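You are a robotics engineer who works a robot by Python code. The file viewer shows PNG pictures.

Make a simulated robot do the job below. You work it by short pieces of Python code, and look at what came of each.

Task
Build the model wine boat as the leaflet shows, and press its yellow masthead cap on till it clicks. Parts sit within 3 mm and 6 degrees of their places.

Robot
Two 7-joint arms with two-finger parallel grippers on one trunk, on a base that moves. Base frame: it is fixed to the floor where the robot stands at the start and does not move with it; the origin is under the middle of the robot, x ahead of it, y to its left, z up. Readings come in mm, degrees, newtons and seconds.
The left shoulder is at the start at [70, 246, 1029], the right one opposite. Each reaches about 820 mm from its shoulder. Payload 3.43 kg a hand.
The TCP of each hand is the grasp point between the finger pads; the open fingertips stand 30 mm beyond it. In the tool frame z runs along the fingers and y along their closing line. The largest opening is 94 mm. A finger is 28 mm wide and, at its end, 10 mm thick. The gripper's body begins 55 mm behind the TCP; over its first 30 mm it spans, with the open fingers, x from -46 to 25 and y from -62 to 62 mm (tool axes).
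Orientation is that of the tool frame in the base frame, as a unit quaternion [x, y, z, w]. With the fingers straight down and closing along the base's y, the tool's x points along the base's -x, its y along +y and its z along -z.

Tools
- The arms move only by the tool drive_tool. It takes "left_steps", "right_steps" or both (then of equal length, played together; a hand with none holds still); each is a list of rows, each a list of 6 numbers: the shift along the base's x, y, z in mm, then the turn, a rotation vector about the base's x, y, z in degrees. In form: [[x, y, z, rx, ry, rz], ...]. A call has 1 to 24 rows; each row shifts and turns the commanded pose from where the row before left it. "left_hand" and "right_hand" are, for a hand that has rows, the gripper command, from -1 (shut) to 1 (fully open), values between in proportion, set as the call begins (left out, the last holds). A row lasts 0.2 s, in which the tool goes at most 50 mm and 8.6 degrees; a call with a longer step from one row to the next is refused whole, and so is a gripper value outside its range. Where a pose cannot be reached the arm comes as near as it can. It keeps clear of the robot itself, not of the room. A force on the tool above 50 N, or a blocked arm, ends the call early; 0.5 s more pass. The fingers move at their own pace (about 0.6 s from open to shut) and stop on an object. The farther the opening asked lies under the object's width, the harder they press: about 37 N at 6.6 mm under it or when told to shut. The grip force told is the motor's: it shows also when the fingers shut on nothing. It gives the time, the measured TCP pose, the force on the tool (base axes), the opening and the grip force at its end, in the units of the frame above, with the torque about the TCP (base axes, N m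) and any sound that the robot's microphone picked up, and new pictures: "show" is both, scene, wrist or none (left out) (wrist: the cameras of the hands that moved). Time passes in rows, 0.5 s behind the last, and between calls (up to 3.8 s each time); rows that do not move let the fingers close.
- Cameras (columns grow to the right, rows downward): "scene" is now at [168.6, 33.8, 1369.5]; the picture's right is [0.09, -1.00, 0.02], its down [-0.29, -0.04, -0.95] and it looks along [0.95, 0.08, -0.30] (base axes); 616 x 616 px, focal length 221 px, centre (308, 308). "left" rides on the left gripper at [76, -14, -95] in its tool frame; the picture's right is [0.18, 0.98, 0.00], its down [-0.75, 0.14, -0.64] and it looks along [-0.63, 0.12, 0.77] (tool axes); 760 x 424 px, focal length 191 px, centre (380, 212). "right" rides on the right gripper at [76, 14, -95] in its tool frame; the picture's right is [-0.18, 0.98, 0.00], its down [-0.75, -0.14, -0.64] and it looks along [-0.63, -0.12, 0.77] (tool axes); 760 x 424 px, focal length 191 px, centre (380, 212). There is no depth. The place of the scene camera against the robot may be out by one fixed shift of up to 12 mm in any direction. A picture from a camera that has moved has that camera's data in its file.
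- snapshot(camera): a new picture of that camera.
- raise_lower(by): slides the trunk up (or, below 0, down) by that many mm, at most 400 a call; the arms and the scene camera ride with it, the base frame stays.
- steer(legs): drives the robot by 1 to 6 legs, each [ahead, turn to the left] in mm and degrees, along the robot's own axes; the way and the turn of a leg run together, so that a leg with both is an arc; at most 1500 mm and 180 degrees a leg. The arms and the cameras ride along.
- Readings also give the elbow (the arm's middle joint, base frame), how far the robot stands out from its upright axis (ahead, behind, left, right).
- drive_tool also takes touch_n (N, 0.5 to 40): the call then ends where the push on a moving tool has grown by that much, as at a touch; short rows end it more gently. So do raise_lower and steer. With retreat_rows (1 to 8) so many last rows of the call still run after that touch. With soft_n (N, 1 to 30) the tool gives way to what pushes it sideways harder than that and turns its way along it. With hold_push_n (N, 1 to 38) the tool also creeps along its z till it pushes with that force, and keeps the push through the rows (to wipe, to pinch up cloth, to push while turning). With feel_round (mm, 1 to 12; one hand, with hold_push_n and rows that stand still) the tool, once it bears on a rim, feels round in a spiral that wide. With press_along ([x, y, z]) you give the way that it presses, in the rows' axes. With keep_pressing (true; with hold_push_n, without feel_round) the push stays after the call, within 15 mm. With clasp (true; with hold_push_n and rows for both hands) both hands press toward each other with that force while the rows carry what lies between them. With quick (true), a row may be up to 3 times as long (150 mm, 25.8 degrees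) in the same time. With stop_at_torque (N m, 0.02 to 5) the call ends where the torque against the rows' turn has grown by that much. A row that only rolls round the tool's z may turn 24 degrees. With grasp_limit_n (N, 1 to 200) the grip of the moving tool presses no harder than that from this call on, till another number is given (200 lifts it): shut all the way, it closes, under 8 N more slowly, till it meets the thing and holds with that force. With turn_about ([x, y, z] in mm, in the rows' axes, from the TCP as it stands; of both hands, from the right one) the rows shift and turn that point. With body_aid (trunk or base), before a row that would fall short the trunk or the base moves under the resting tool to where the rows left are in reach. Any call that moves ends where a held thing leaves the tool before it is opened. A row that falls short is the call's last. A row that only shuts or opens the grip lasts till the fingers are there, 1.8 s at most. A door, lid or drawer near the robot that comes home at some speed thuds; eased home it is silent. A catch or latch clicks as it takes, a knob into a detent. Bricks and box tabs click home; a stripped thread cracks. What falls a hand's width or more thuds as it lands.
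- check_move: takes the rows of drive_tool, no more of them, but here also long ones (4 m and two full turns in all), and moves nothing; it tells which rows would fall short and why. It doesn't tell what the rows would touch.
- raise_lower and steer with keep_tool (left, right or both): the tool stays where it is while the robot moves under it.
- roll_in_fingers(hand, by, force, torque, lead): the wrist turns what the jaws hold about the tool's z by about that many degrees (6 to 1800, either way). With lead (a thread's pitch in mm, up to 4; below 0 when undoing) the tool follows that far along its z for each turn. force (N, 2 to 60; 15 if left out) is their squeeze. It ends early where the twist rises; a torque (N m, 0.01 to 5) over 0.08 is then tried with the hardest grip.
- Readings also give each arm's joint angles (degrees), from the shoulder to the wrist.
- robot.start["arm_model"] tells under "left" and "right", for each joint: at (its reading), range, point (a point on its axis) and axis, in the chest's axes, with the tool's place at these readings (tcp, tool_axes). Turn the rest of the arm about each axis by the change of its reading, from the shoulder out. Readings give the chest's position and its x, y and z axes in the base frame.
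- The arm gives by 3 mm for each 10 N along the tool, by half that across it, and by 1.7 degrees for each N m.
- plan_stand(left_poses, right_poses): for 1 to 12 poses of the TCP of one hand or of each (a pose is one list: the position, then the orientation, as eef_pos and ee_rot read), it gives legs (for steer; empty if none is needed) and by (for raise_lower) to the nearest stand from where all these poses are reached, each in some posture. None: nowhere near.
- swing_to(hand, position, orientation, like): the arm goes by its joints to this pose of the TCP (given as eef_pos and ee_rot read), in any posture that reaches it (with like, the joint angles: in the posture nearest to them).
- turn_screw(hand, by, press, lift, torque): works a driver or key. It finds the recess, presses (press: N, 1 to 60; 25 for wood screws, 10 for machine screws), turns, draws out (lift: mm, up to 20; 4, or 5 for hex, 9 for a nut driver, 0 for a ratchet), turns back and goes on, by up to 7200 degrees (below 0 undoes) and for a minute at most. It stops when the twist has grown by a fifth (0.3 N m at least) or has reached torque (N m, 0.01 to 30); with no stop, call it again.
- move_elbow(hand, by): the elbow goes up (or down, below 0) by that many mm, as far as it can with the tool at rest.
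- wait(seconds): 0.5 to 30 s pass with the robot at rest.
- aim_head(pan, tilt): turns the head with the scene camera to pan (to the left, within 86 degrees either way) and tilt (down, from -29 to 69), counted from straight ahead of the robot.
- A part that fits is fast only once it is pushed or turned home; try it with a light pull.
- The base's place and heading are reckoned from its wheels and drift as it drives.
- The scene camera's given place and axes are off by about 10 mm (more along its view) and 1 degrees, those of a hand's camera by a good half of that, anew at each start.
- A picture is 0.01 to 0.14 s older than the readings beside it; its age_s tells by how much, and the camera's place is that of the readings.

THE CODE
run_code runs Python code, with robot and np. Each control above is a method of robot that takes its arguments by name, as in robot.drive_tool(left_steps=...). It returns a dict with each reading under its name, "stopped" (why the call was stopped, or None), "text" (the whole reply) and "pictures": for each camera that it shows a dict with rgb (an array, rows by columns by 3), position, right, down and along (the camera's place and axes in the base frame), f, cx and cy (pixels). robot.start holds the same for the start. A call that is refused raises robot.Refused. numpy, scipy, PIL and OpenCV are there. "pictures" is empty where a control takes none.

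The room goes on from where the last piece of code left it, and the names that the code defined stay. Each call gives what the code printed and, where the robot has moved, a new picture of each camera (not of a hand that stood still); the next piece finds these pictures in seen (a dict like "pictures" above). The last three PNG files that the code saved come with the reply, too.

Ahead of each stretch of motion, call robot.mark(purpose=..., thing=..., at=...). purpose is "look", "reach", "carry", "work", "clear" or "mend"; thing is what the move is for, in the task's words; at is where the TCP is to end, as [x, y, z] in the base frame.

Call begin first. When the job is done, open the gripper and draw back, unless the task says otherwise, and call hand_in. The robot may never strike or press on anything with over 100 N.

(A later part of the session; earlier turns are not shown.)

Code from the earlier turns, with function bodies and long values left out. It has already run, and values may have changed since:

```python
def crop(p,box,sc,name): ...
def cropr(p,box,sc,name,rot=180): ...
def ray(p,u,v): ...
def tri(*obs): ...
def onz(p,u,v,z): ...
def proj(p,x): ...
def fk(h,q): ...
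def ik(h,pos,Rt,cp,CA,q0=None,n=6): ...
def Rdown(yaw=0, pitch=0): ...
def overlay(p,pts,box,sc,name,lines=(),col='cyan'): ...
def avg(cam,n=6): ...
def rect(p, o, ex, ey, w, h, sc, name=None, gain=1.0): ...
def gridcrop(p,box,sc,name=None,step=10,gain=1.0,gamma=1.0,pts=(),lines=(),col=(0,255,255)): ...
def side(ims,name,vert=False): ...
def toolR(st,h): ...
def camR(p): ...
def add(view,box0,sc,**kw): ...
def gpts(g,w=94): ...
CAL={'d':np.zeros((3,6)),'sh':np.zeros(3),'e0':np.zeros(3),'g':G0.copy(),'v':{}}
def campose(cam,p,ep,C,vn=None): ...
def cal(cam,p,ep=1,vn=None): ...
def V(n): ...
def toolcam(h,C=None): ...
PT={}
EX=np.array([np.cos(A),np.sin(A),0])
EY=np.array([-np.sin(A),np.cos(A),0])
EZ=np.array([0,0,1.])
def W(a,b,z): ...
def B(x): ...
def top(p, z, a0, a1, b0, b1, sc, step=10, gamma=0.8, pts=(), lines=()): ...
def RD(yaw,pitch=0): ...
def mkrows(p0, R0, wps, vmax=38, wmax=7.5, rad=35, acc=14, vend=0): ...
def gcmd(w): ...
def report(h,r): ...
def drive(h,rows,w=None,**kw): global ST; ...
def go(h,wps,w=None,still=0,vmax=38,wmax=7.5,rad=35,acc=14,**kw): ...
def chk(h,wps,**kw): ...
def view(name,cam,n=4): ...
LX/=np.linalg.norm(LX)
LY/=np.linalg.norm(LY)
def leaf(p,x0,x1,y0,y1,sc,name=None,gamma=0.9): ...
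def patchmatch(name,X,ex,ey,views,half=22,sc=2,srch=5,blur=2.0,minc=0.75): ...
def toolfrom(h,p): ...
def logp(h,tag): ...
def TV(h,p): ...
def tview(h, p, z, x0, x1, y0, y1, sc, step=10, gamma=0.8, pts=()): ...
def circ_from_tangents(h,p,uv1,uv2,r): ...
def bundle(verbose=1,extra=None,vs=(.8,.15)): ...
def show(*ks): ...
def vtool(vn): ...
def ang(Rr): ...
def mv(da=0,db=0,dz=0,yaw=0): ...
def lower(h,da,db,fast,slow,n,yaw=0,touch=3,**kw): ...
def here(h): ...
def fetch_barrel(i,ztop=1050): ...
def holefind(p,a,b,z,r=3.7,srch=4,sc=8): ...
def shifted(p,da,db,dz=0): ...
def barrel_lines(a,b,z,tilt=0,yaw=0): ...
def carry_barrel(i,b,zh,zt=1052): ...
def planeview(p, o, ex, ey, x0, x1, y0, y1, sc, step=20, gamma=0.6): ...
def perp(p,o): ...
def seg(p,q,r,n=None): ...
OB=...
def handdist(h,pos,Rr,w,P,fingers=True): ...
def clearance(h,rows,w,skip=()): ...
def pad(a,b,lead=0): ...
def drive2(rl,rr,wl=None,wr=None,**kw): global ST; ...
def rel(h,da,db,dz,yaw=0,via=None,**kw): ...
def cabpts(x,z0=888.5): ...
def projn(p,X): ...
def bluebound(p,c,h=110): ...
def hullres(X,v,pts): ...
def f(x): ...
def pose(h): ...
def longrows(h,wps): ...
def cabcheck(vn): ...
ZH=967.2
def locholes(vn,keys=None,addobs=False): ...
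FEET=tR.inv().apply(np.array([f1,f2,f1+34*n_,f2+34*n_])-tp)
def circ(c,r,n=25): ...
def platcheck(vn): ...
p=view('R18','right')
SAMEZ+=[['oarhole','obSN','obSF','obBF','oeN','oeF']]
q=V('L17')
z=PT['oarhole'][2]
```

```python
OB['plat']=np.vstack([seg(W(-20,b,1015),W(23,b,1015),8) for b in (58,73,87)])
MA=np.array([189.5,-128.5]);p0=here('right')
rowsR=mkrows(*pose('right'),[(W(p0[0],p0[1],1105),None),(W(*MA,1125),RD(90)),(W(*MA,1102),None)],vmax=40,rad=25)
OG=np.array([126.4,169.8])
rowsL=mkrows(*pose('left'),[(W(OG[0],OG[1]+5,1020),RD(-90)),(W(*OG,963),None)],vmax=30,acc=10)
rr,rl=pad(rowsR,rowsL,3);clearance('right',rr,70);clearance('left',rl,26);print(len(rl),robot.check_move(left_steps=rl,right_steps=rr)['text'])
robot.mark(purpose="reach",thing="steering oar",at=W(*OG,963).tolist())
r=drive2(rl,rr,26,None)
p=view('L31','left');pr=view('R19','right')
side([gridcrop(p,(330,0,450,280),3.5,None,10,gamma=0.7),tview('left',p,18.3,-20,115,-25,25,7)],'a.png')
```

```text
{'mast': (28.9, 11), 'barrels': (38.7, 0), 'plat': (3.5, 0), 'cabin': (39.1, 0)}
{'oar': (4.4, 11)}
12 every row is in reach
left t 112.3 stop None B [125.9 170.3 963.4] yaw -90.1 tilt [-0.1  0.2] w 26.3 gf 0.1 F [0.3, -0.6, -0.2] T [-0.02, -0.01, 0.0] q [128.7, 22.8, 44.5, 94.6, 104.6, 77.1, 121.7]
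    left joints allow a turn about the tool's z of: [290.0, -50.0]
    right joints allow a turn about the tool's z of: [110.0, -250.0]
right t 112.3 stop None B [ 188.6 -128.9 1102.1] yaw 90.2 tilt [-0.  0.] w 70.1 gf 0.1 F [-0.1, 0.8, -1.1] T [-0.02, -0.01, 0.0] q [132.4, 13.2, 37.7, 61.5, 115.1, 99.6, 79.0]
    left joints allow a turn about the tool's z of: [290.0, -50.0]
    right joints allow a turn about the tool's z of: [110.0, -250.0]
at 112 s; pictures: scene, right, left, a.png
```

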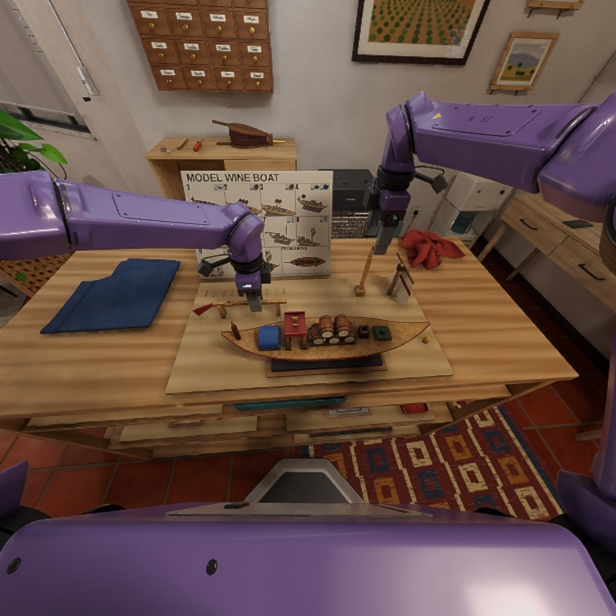

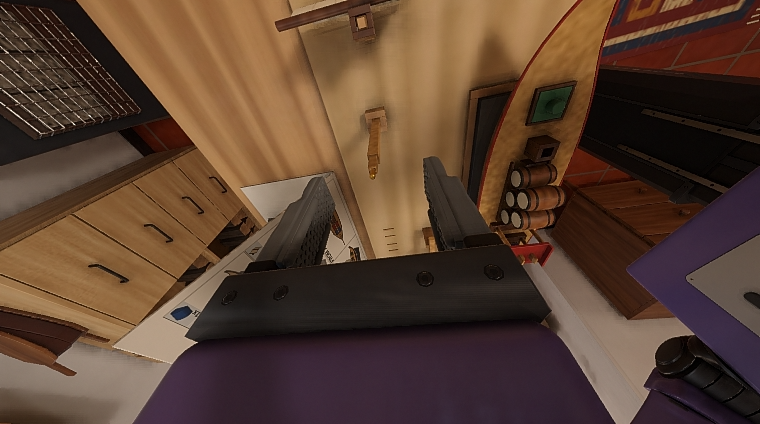

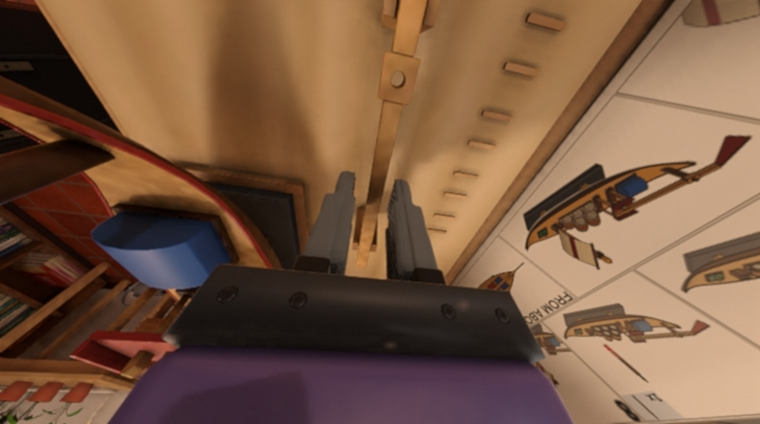

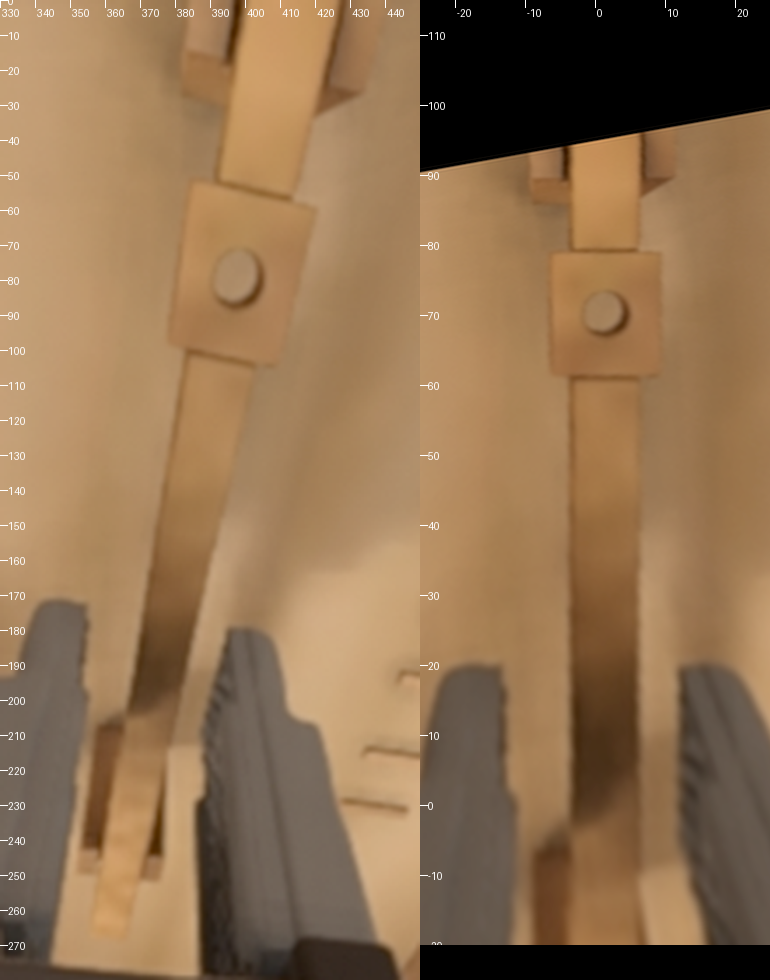

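```python
r=drive('left',[mv(1.2,0,0),[0]*6,[0]*6],w=4)
p=view('L32','left')
side([tview('left',p,18.5,-110,100,-20,20,5),tview('left',p,18.5,55,85,-15,15,24,step=5)],'a.png')
```

```text
left t 113.3 stop None B [126.2 169.5 964.4] yaw -90.0 tilt [-0.2  0.1] w 8.9 gf 25.8 F [-0.6, 0.5, 1.5] T [0.06, 0.03, 0.0] q [128.5, 22.7, 44.6, 94.3, 104.7, 77.1, 121.6]
    left_mean force: [-0.06, 0.01, 0.76]
    right_mean force: [0.0, 0.09, -0.31]
    left joints allow a turn about the tool's z of: [290.0, -50.0]
at 113 s; pictures: scene, left, a.png
```

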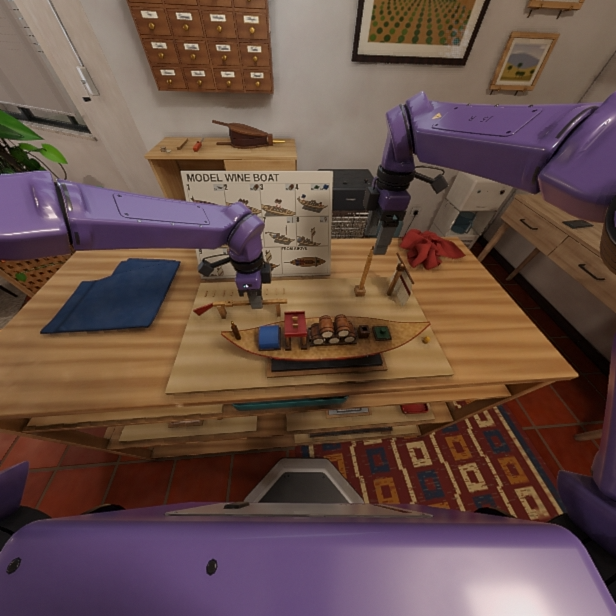

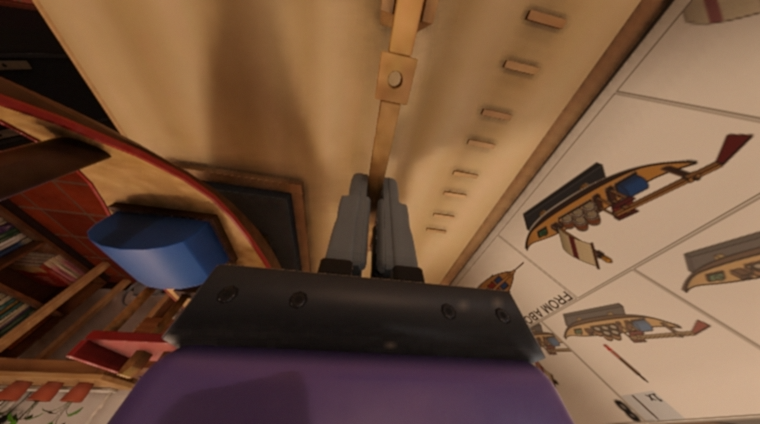

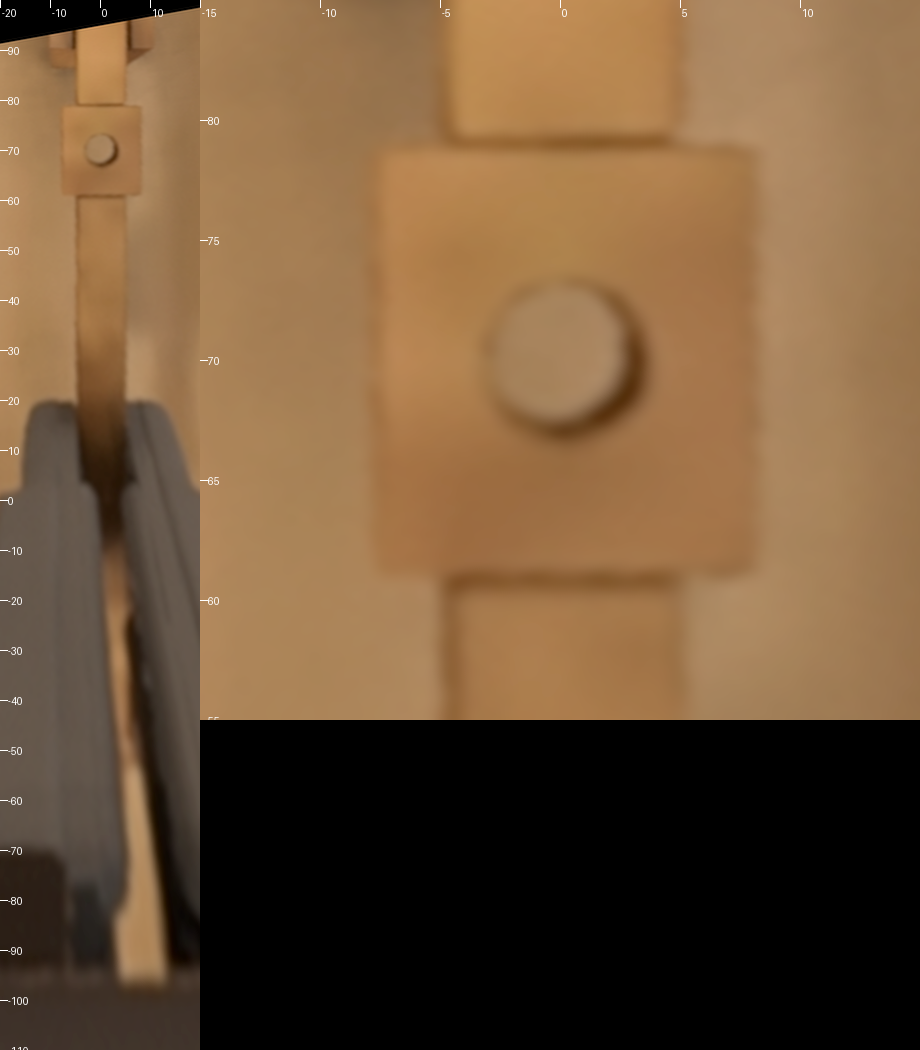

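```python
p0=here('left');TO=np.array([1.3-0.2,195.2-70.1])
wps=[(W(p0[0],p0[1],1020),None),(W(85,TO[1]+5,1078),None),(W(*TO,1082),RD(-90)),(W(*TO,1065),None)]
rows=mkrows(*pose('left'),wps,vmax=32,rad=22,acc=11)+[mv(0,0,-3),mv(0,0,-2)];clearance('left',rows,9,skip=('oar',))
robot.mark(purpose="carry",thing="steering oar onto the stern pin",at=W(*TO,1040.3).tolist())
r=drive('left',rows)
p=view('L33','left')
tp,tR=vtool('L33');print(B(tp),'pin in tool',tR.inv().apply(PT['pintop']-tp))
side([tview('left',p,19,55,85,-15,15,20,step=5),tview('left',p,tp[2]-1028.6,55,85,-15,15,20,step=5)],'a.png')
gridcrop(p,(280,0,480,280),4,'b.png',10,gamma=0.7,pts=[PT[k] for k in ['pintop','posttop','stern','cFS','cNS','HFS','HNS','HFB','HNB']])
```

```text
{'plat': (20.4, 11), 'cabin': (42.0, 11)}
left t 116.0 stop None B [   0.7  124.5 1059.2] yaw -90.1 tilt [-0.1  0.1] w 8.9 gf 25.5 F [0.2, 0.3, 0.3] T [-0.04, -0.02, -0.02] q [146.3, 24.4, 53.6, 113.3, 111.5, 83.5, 134.0]
    left joints allow a turn about the tool's z of: [300.0, -40.0]
[   0.6  124.7 1058.6] pin in tool [70.3   0.57 30.08]
at 116 s; pictures: scene, left, a.png, b.png
```

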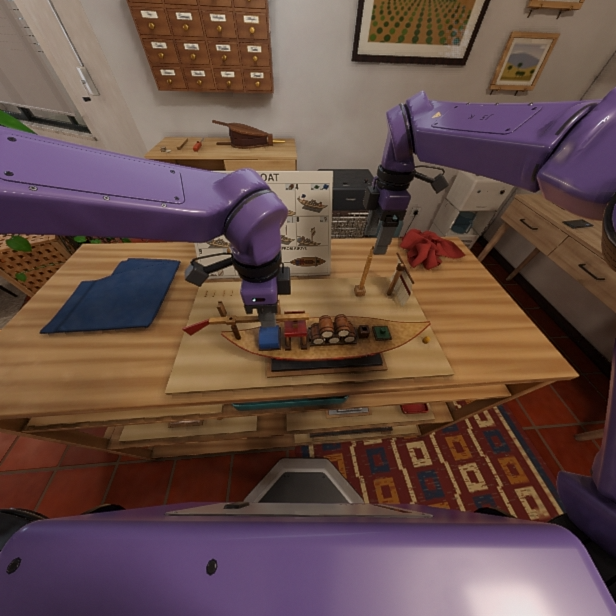

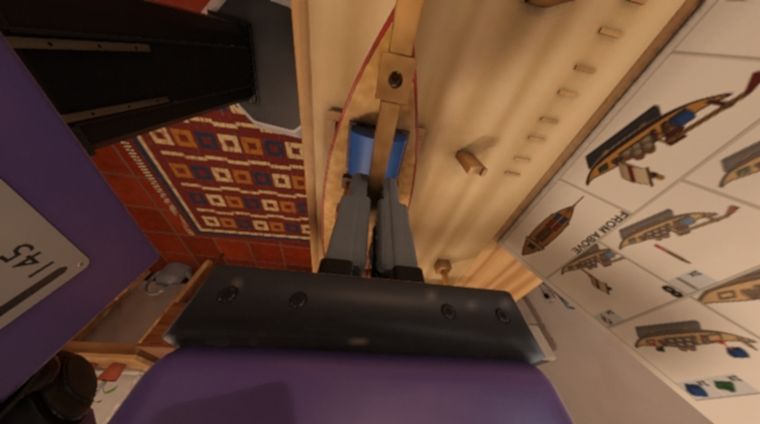

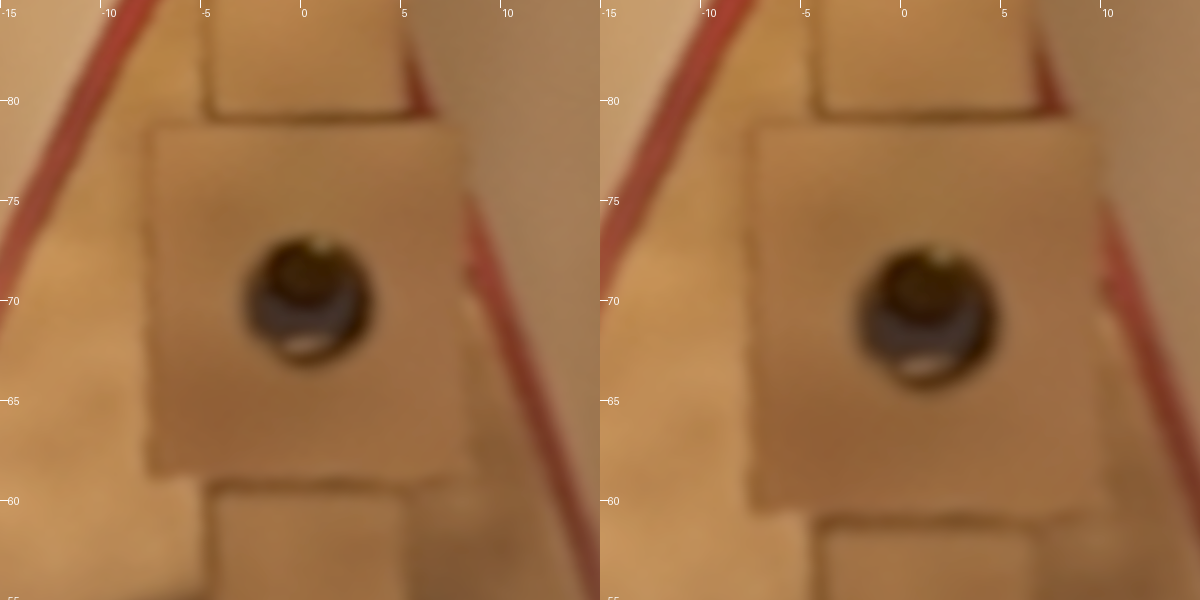

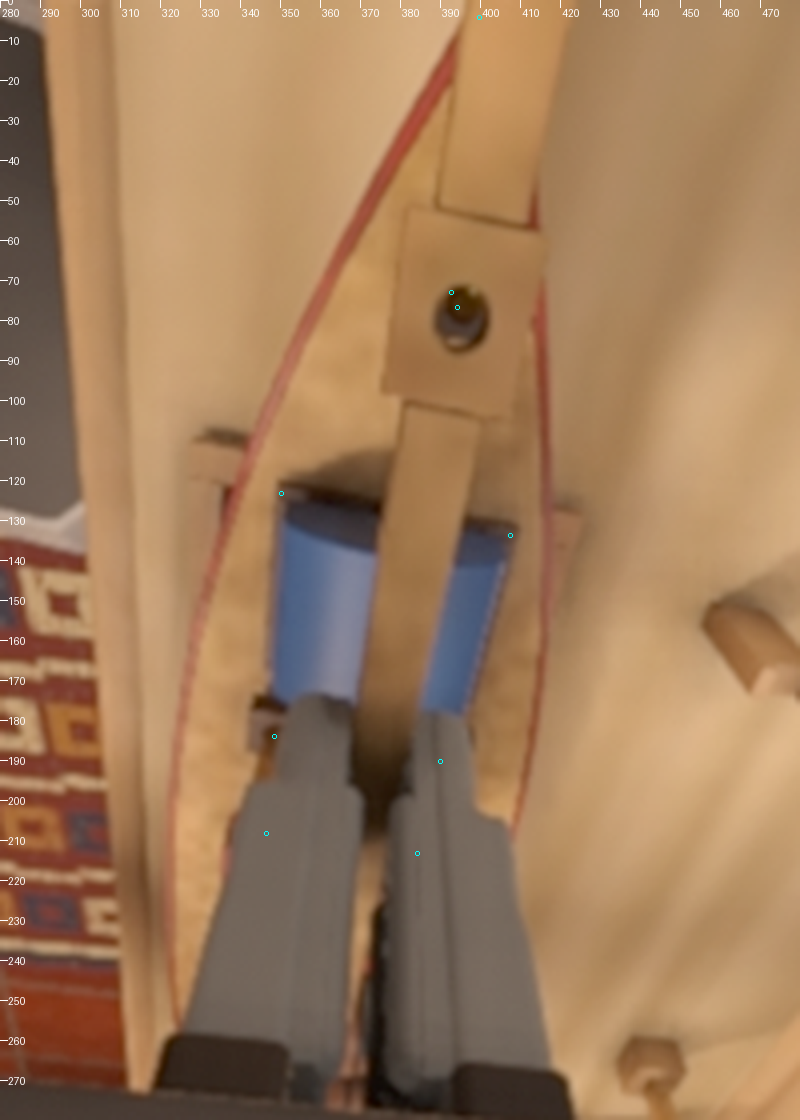

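```python
r=drive('left',[mv(0.55,0.55,-0.5)]+[mv(0,0,-1.0)]*4+[mv(0,0,-2.0)]*6+[mv(0,0,-1.2)]*5,touch_n=3)
p=view('L34','left');tp,tR=vtool('L34');print(B(tp))
side([tview('left',p,19,55,85,-15,15,20,step=5),gridcrop(view('S4','scene'),(175,300,325,360),5,None,10,gamma=0.7)],'a.png')
```

```text
left t 119.5 stop stopped in row 15 (left hand): the force on the tool changed by as much as was asked; the commanded pose now lies on the row's line, as far along as the tool got B [   2.   125.  1039.7] yaw -90.2 tilt [-0.   0.2] w 8.9 gf 25.5 F [-0.3, -0.1, 1.7] T [0.11, -0.02, -0.01] q [144.6, 24.1, 52.9, 114.5, 110.5, 80.8, 136.0]
    left joints allow a turn about the tool's z of: [310.0, -40.0]
    stopped in row 15 (left hand): the force on the tool changed by as much as was asked; the commanded pose now lies on the row's line, as far along as the tool got
[   2.1  126.  1039.3]
at 120 s; pictures: scene, left, a.png
```

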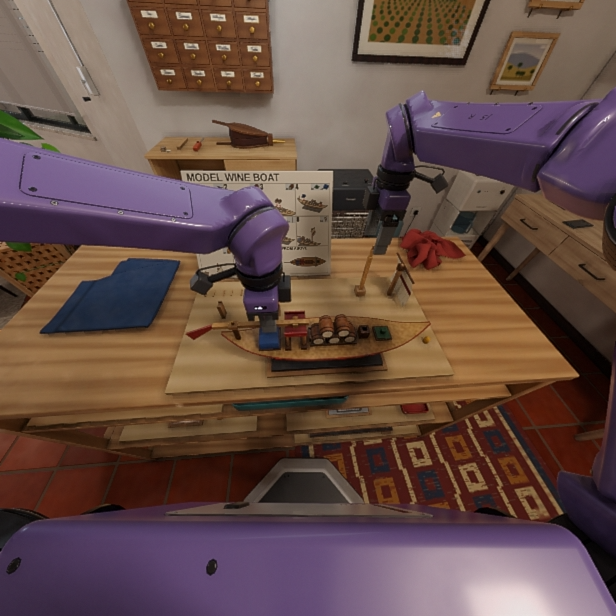

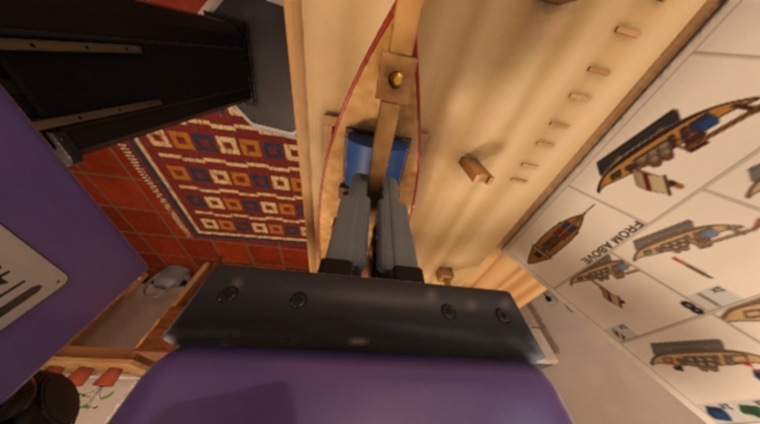

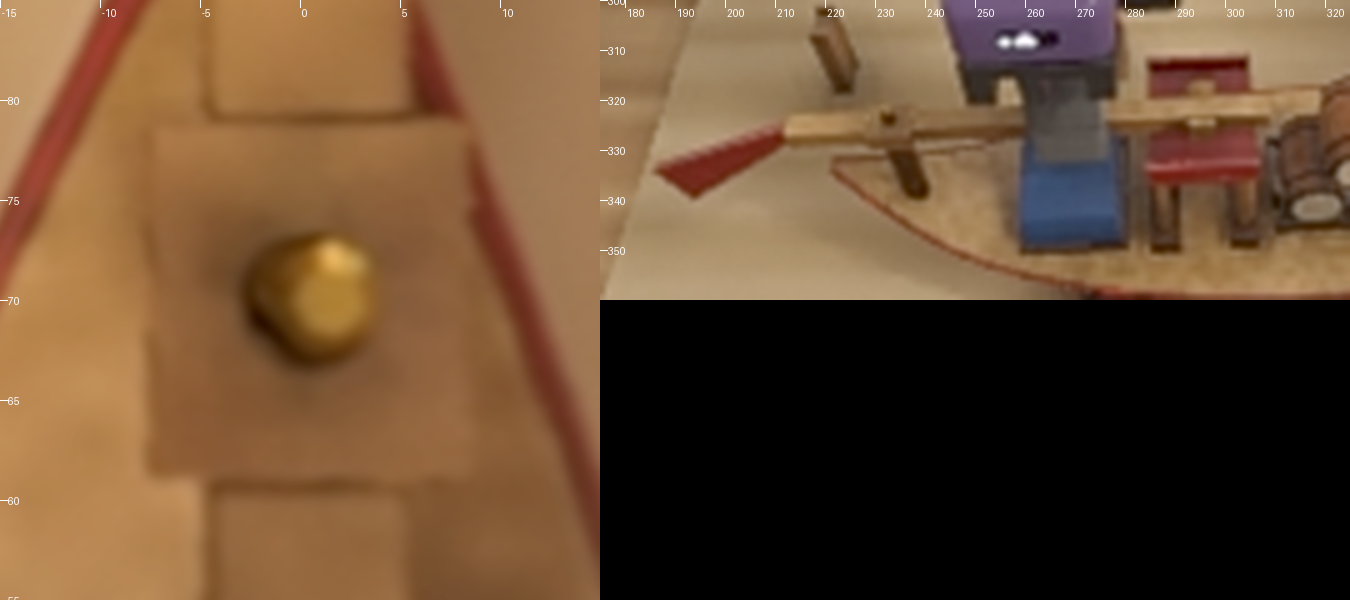

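```python
robot.mark(purpose="clear",thing="steering oar",at=W(90,330,1110).tolist())
r=drive('left',[[0]*6],w=30)
p=view('L35','left')
side([gridcrop(p,(330,0,450,280),3,None,10,gamma=0.7),gridcrop(view('S5','scene'),(175,300,325,360),6,None,10,gamma=0.7)],'a.png')
pr=view('R20','right')
side([gridcrop(pr,(350,95,400,190),10,None,5,gamma=0.7,pts=[PT['masttop']]),gridcrop(pr,(505,70,590,175),9,None,5,gamma=0.6,pts=[PT[k] for k in ['step','hFB','hFS','hNB','hNS']])],'b.png')
gridcrop(pr,(265,0,405,60),9,'c.png',5,gamma=0.7,pts=[PT[k] for k in ['sailpin','yardF','yardN']])
```

```text
left t 120.1 stop None B [   2.8  125.7 1039.6] yaw -90.2 tilt [-0.   0.1] w 30.0 gf 0.0 F [0.4, 0.1, -0.2] T [-0.03, -0.02, 0.02] q [144.5, 24.3, 52.7, 114.4, 110.4, 80.8, 135.7]
    left_mean force: [0.09, -0.42, 0.67]
    right_mean force: [0.0, 0.35, 0.5]
    left joints allow a turn about the tool's z of: [310.0, -40.0]
at 120 s; pictures: scene, left, a.png, b.png, c.png
```

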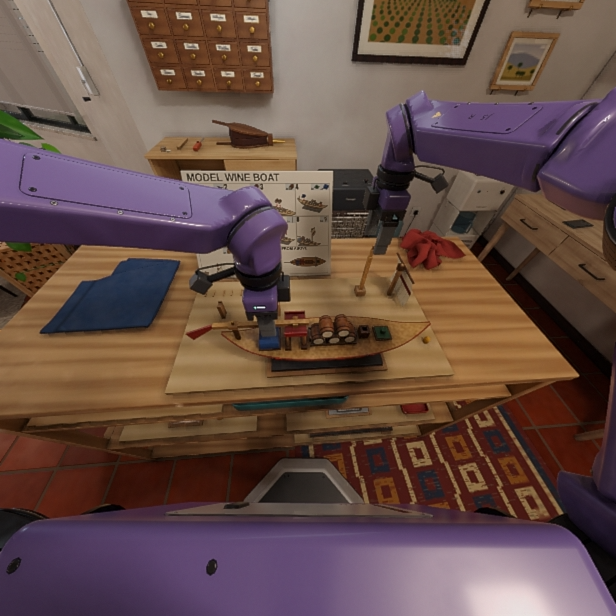

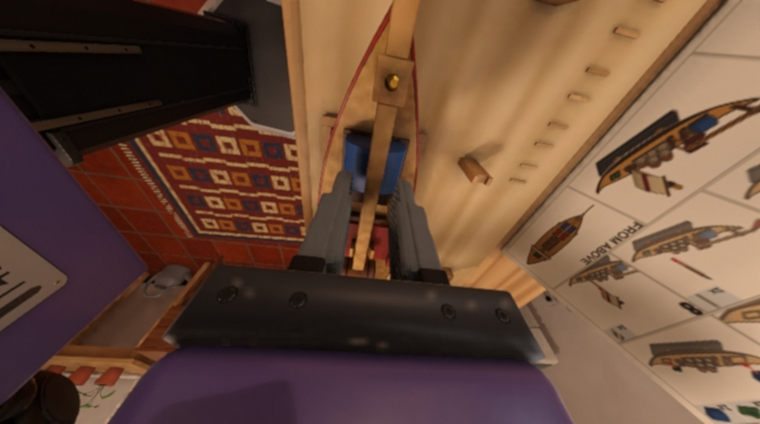

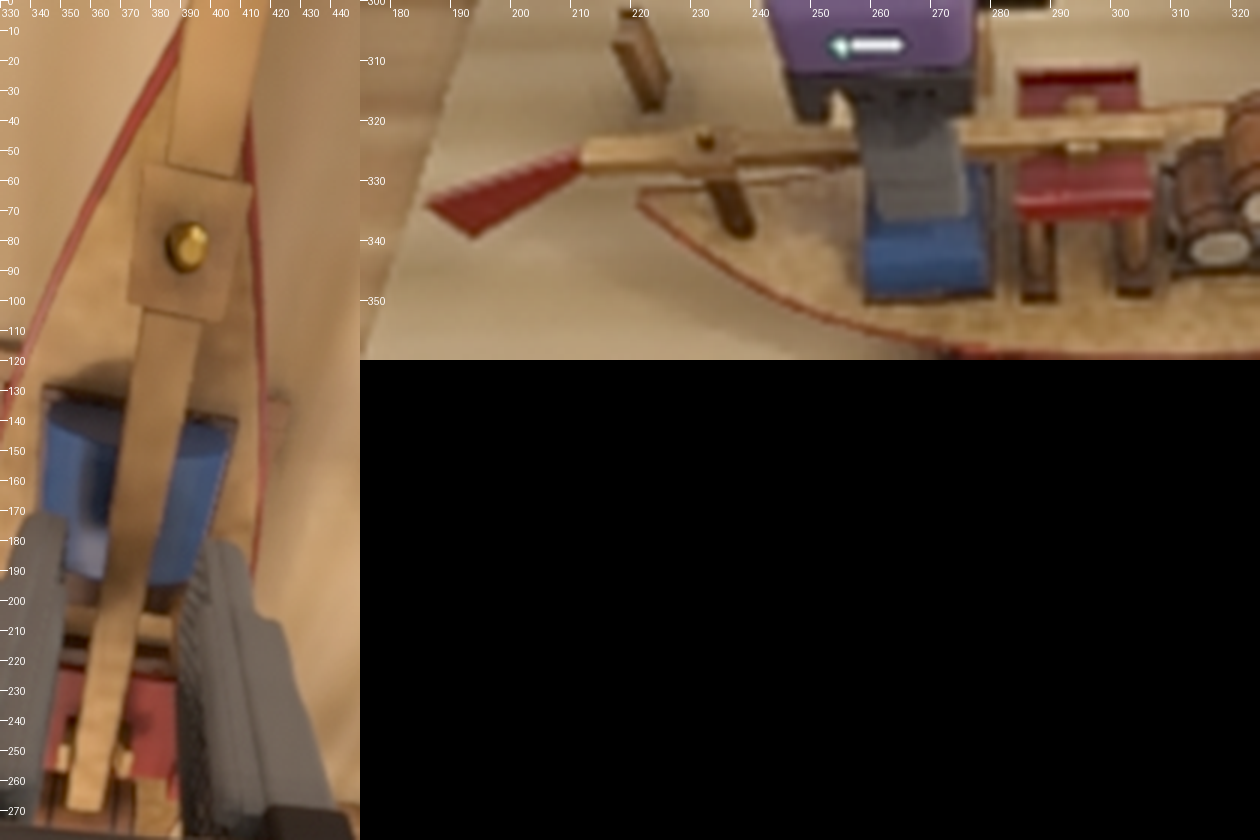

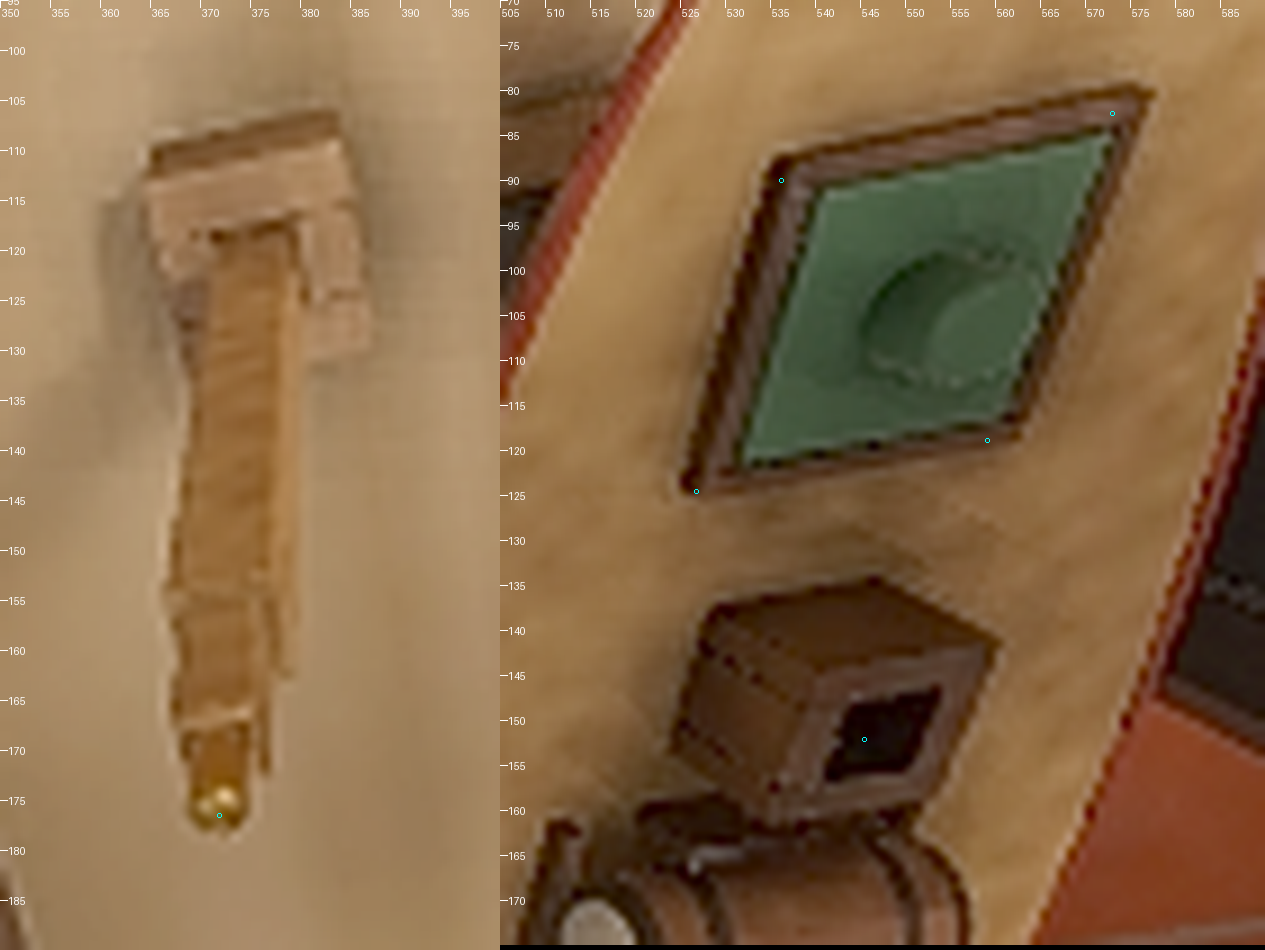

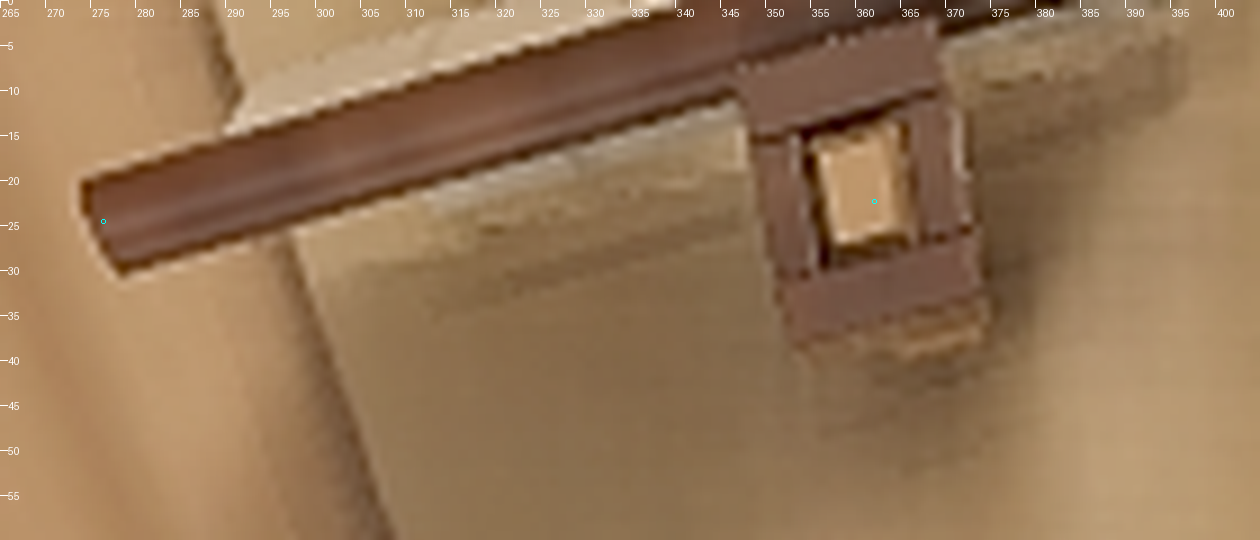

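```python
add('R20',(350,95),10,masttop=(218,806),hoBF=(145,180),hoBN=(345,138),hoSN=(372,352),shBF=(165,597),shBN=(262,577),shSN=(293,682),teBN=(255,715),teBF=(172,727),teSN=(273,775))
add('R3',(220,70),7,hoBN=(805,80),hoBF=(635,195),hoSN=(917,295),shBN=(410,535),shBF=(295,600),shSN=(517,667),teBN=(237,738),teBF=(148,782),teSN=(340,830))
add('R20',(505-500/9,70),9,step=(882,735),sqFB=(849,703),sqNB=(945,683),sqNS=(911,768),sqFS=(822,785),hNB=(1130,108),hFS=(715,480),hNS=(1005,428),hFB=(800,178))
add('R3',(580,0),8,sqFB=(574,420),sqNB=(806,315),sqNS=(733,510),sqFS=(516,604))
add('R6',(400,185),10,sqNB=(197,310),sqFB=(99,380),sqFS=(177,447),sqNS=(281,376))
add('R20',(265,0),9,sailpin=(857,185),coNB=(938,20),coNS=(985,292),yardF=(100,230))
add('R6',(125,150),6,coNB=(120,695),coNS=(250,745))
SAMEZ+=[['hoBF','hoBN','hoSN'],['shBF','shBN','shSN'],['teBN','teBF','teSN'],['sqFB','sqNB','sqNS','sqFS','step'],['coNB','coNS']]
bundle(0);print(CAL['d'],CAL['v']['R20'])
show('masttop','hoBF','hoBN','hoSN','shBF','shBN','shSN','teBF','teBN','teSN','sqFB','sqNB','sqNS','sqFS','step','sailpin','coNB','coNS','yardF','yardN','captop')
print(B(vtool('R20')[0]),ang(vtool('R20')[1]),here('right'))
planeview(V('R6'),PT['coNB'],EY,EZ,-45,30,-125,15,7,step=5).save('a.png')
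```

```text
[[ 3.53  5.6  11.92 -0.86  0.14 -0.64]
 [ 5.71 -5.91  5.89  0.25 -0.05  0.47]
 [ 4.94 -1.05  5.32 -0.1  -0.68  0.13]] [-0.11  0.18 -0.64  0.06 -0.12 -0.14]
masttop [ 189.8 -128.6 1061.1]
hoBF [ 203.7 -141.2  911.7]
hoBN [ 176.8 -142.   911.8]
hoSN [ 177.  -115.2  911.8]
shBF [ 195.3 -133.2 1028.9]
shBN [ 185.8 -133.2 1028.7]
shSN [ 185.6 -123.5 1029. ]
teBF [ 193.3 -131.6 1050.4]
teBN [ 186.7 -131.6 1050.6]
teSN [ 186.4 -125.3 1050.4]
sqFB [  6.4 -83.3 980.6]
sqNB [ -4.4 -83.7 980.8]
sqNS [ -4.4 -73.1 981. ]
sqFS [  6.6 -72.8 981. ]
step [  1.3 -78.5 981.1]
sailpin [ 179.9 -218.6 1007.2]
coNB [ 172.  -226.  1005.2]
coNS [ 171.8 -210.9 1005.9]
yardF [ 241.6 -229.   997.7]
yardN [ 118.6 -229.1  997.6]
captop [  11.9 -262.4  909.7]
[ 186.9 -127.4 1101.3] [90.   0.1 -0.1] [ 187.6 -128.8 1102.3]
at 120 s; pictures: a.png
```

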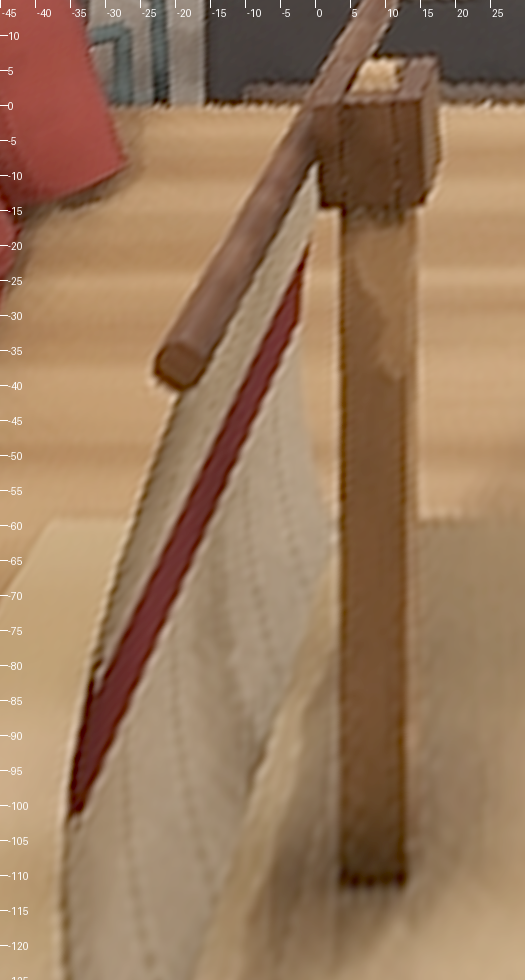

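```python
OB['oar']=seg(W(1.3,45,1017),W(1.3,235,1017),6);OB['oar']=np.vstack([OB['oar'],seg(W(1.3,235,1017),W(1.3,295,985),10)])
p0=here('left')
rowsL=mkrows(*pose('left'),[(W(p0[0],p0[1],1095),None),(W(70,330,1130),RD(-80))],vmax=40,rad=22);clearance('left',rowsL,30)
tp=B(vtool('R20')[0]);da,db=190.4-tp[0],-128.4-tp[1]
rowsR=rel('right',da,db,1021-tp[2],via=(da,db,-15),vmax=20,acc=7);clearance('right',rowsR,26,skip=('mast',))
rl,rr=pad(rowsL,rowsR,0)
robot.mark(purpose="reach",thing="mast",at=W(190.4,-128.4,1021).tolist())
r=drive2(rl,rr,None,26)
p=view('R21','right');view('L36','left')
tp,tR=vtool('R21');print(B(tp),ang(tR))
side([gridcrop(p,(330,100,430,275),5,None,10,gamma=0.6,pts=[PT[k] for k in ['hoBF','hoBN','hoSN','shBF','shBN']]),tview('right',p,tp[2]-911.8,-25,25,-25,25,12,step=5)],'a.png')
```

```text
{'post': (39.8, 3), 'oar': (7.5, 0), 'plat': (16.7, 0), 'cabin': (26.2, 0)}
{}
left t 122.5 stop None B [  69.3  330.6 1130.3] yaw -79.8 tilt [ 0.2 -0. ] w 30.0 gf 0.1 F [0.1, -0.4, 0.0] T [-0.01, -0.06, 0.01] q [157.0, 50.7, 41.0, 104.9, 90.3, 111.3, 105.6]
    left joints allow a turn about the tool's z of: [270.0, -70.0]
    right joints allow a turn about the tool's z of: [90.0, -260.0]
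right t 122.5 stop None B [ 192.2 -129.2 1020. ] yaw 90.1 tilt [ 0. -0.] w 26.4 gf 0.1 F [-0.3, -0.6, -0.5] T [0.0, -0.01, -0.05] q [127.0, 14.6, 36.7, 67.3, 117.0, 86.9, 86.6]
    left joints allow a turn about the tool's z of: [270.0, -70.0]
    right joints allow a turn about the tool's z of: [90.0, -260.0]
[ 191.1 -126.8 1019.6] [90.  -0.1 -0.1]
at 122 s; pictures: scene, right, left, a.png
```

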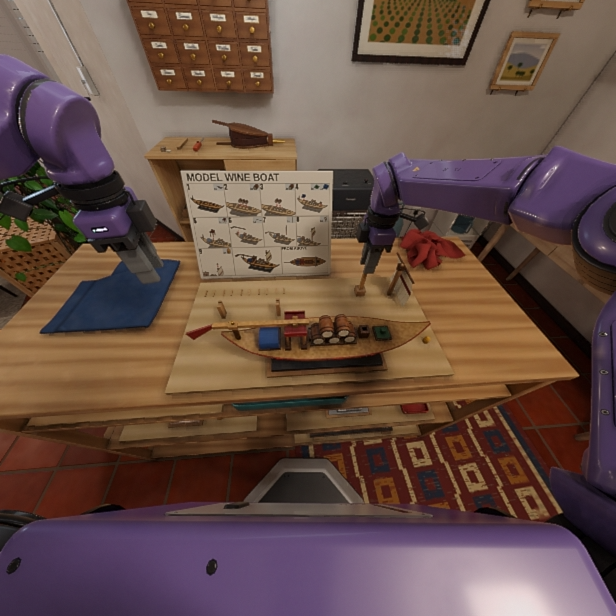

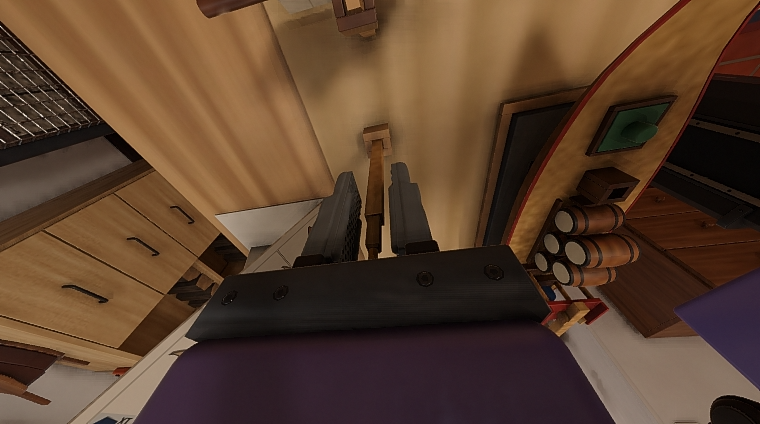

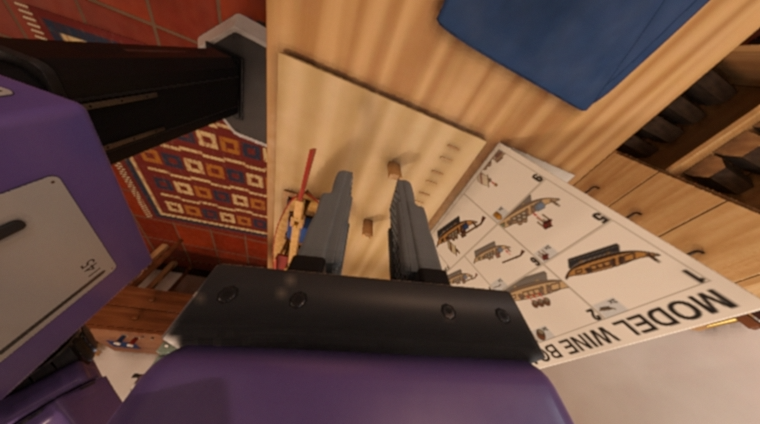

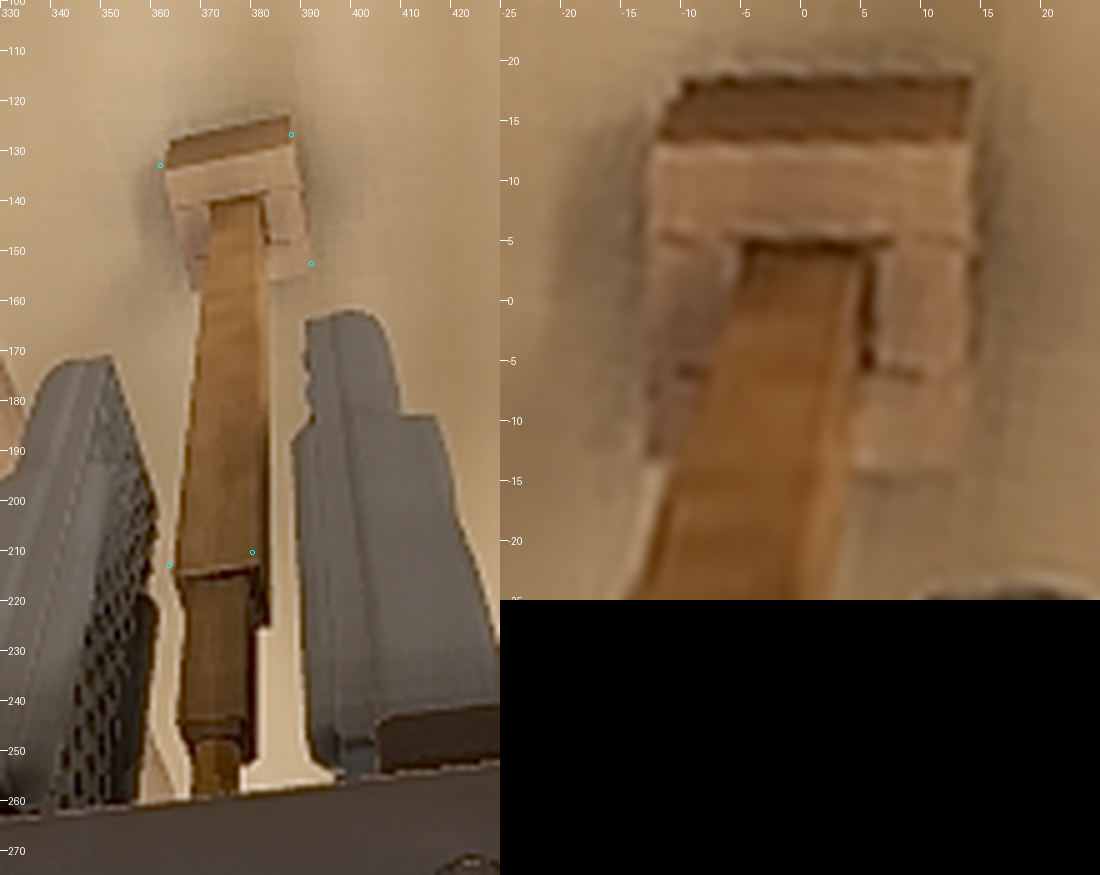

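```python
r=drive('right',[[0]*6],w=3)
p=view('R22','right')
tview('right',p,tp[2]-911.8,-25,25,-25,25,12,step=5).save('c.png')
p0=here('right');SQ=np.array([1.05,-78.3])
robot.mark(purpose="carry",thing="mast into its socket",at=W(SQ[0]+0.3,SQ[1]-0.5,1088.5).tolist())
wps=[(W(p0[0],p0[1],1085),None),(W(120,-112,1140),None),(W(SQ[0]+0.3,SQ[1]-6,1150),RD(90)),(W(SQ[0]+0.3,SQ[1]-0.5,1124),None)]
rows=[mv(0,0,5),mv(0,0,9)]+mkrows(pose('right')[0]+[0,0,14],pose('right')[1],wps,vmax=32,rad=22,acc=14)+[mv(0,0,-4),mv(0,0,-2)];clearance('right',rows,10,skip=('mast',));print(len(rows))
r=drive('right',rows)
p=view('R23','right');tp,tR=vtool('R23');print(B(tp),ang(tR))
side([gridcrop(p,(345,95,415,180),9,None,5,gamma=0.55,pts=[PT[k] for k in ['sqFB','sqNB','sqNS','sqFS']]),top(p,981,-20,20,-100,-55,14,gamma=.5,step=5)],'a.png')
```

```text
right t 123.0 stop None B [ 192.4 -129.7 1020.2] yaw 90.1 tilt [-0.1 -0.1] w 9.4 gf 23.8 F [0.1, -0.3, 0.6] T [0.05, 0.03, 0.0] q [127.0, 14.6, 36.7, 67.2, 117.0, 87.0, 86.4]
    left_mean force: [0.31, -0.32, -0.05]
    right_mean force: [0.16, 0.29, 0.11]
    right joints allow a turn about the tool's z of: [90.0, -260.0]
{}
15
right t 126.5 stop None B [  -0.5  -76.8 1119.2] yaw 90.2 tilt [-0.  -0.1] w 9.4 gf 24.3 F [0.4, 0.3, 0.3] T [0.01, -0.03, 0.0] q [156.4, 31.6, 45.9, 110.8, 113.9, 91.7, 108.5]
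    right joints allow a turn about the tool's z of: [70.0, -280.0]
[  -2.1  -75.2 1118.1] [90.2 -0.1 -0.1]
at 126 s; pictures: scene, right, c.png, a.png
```

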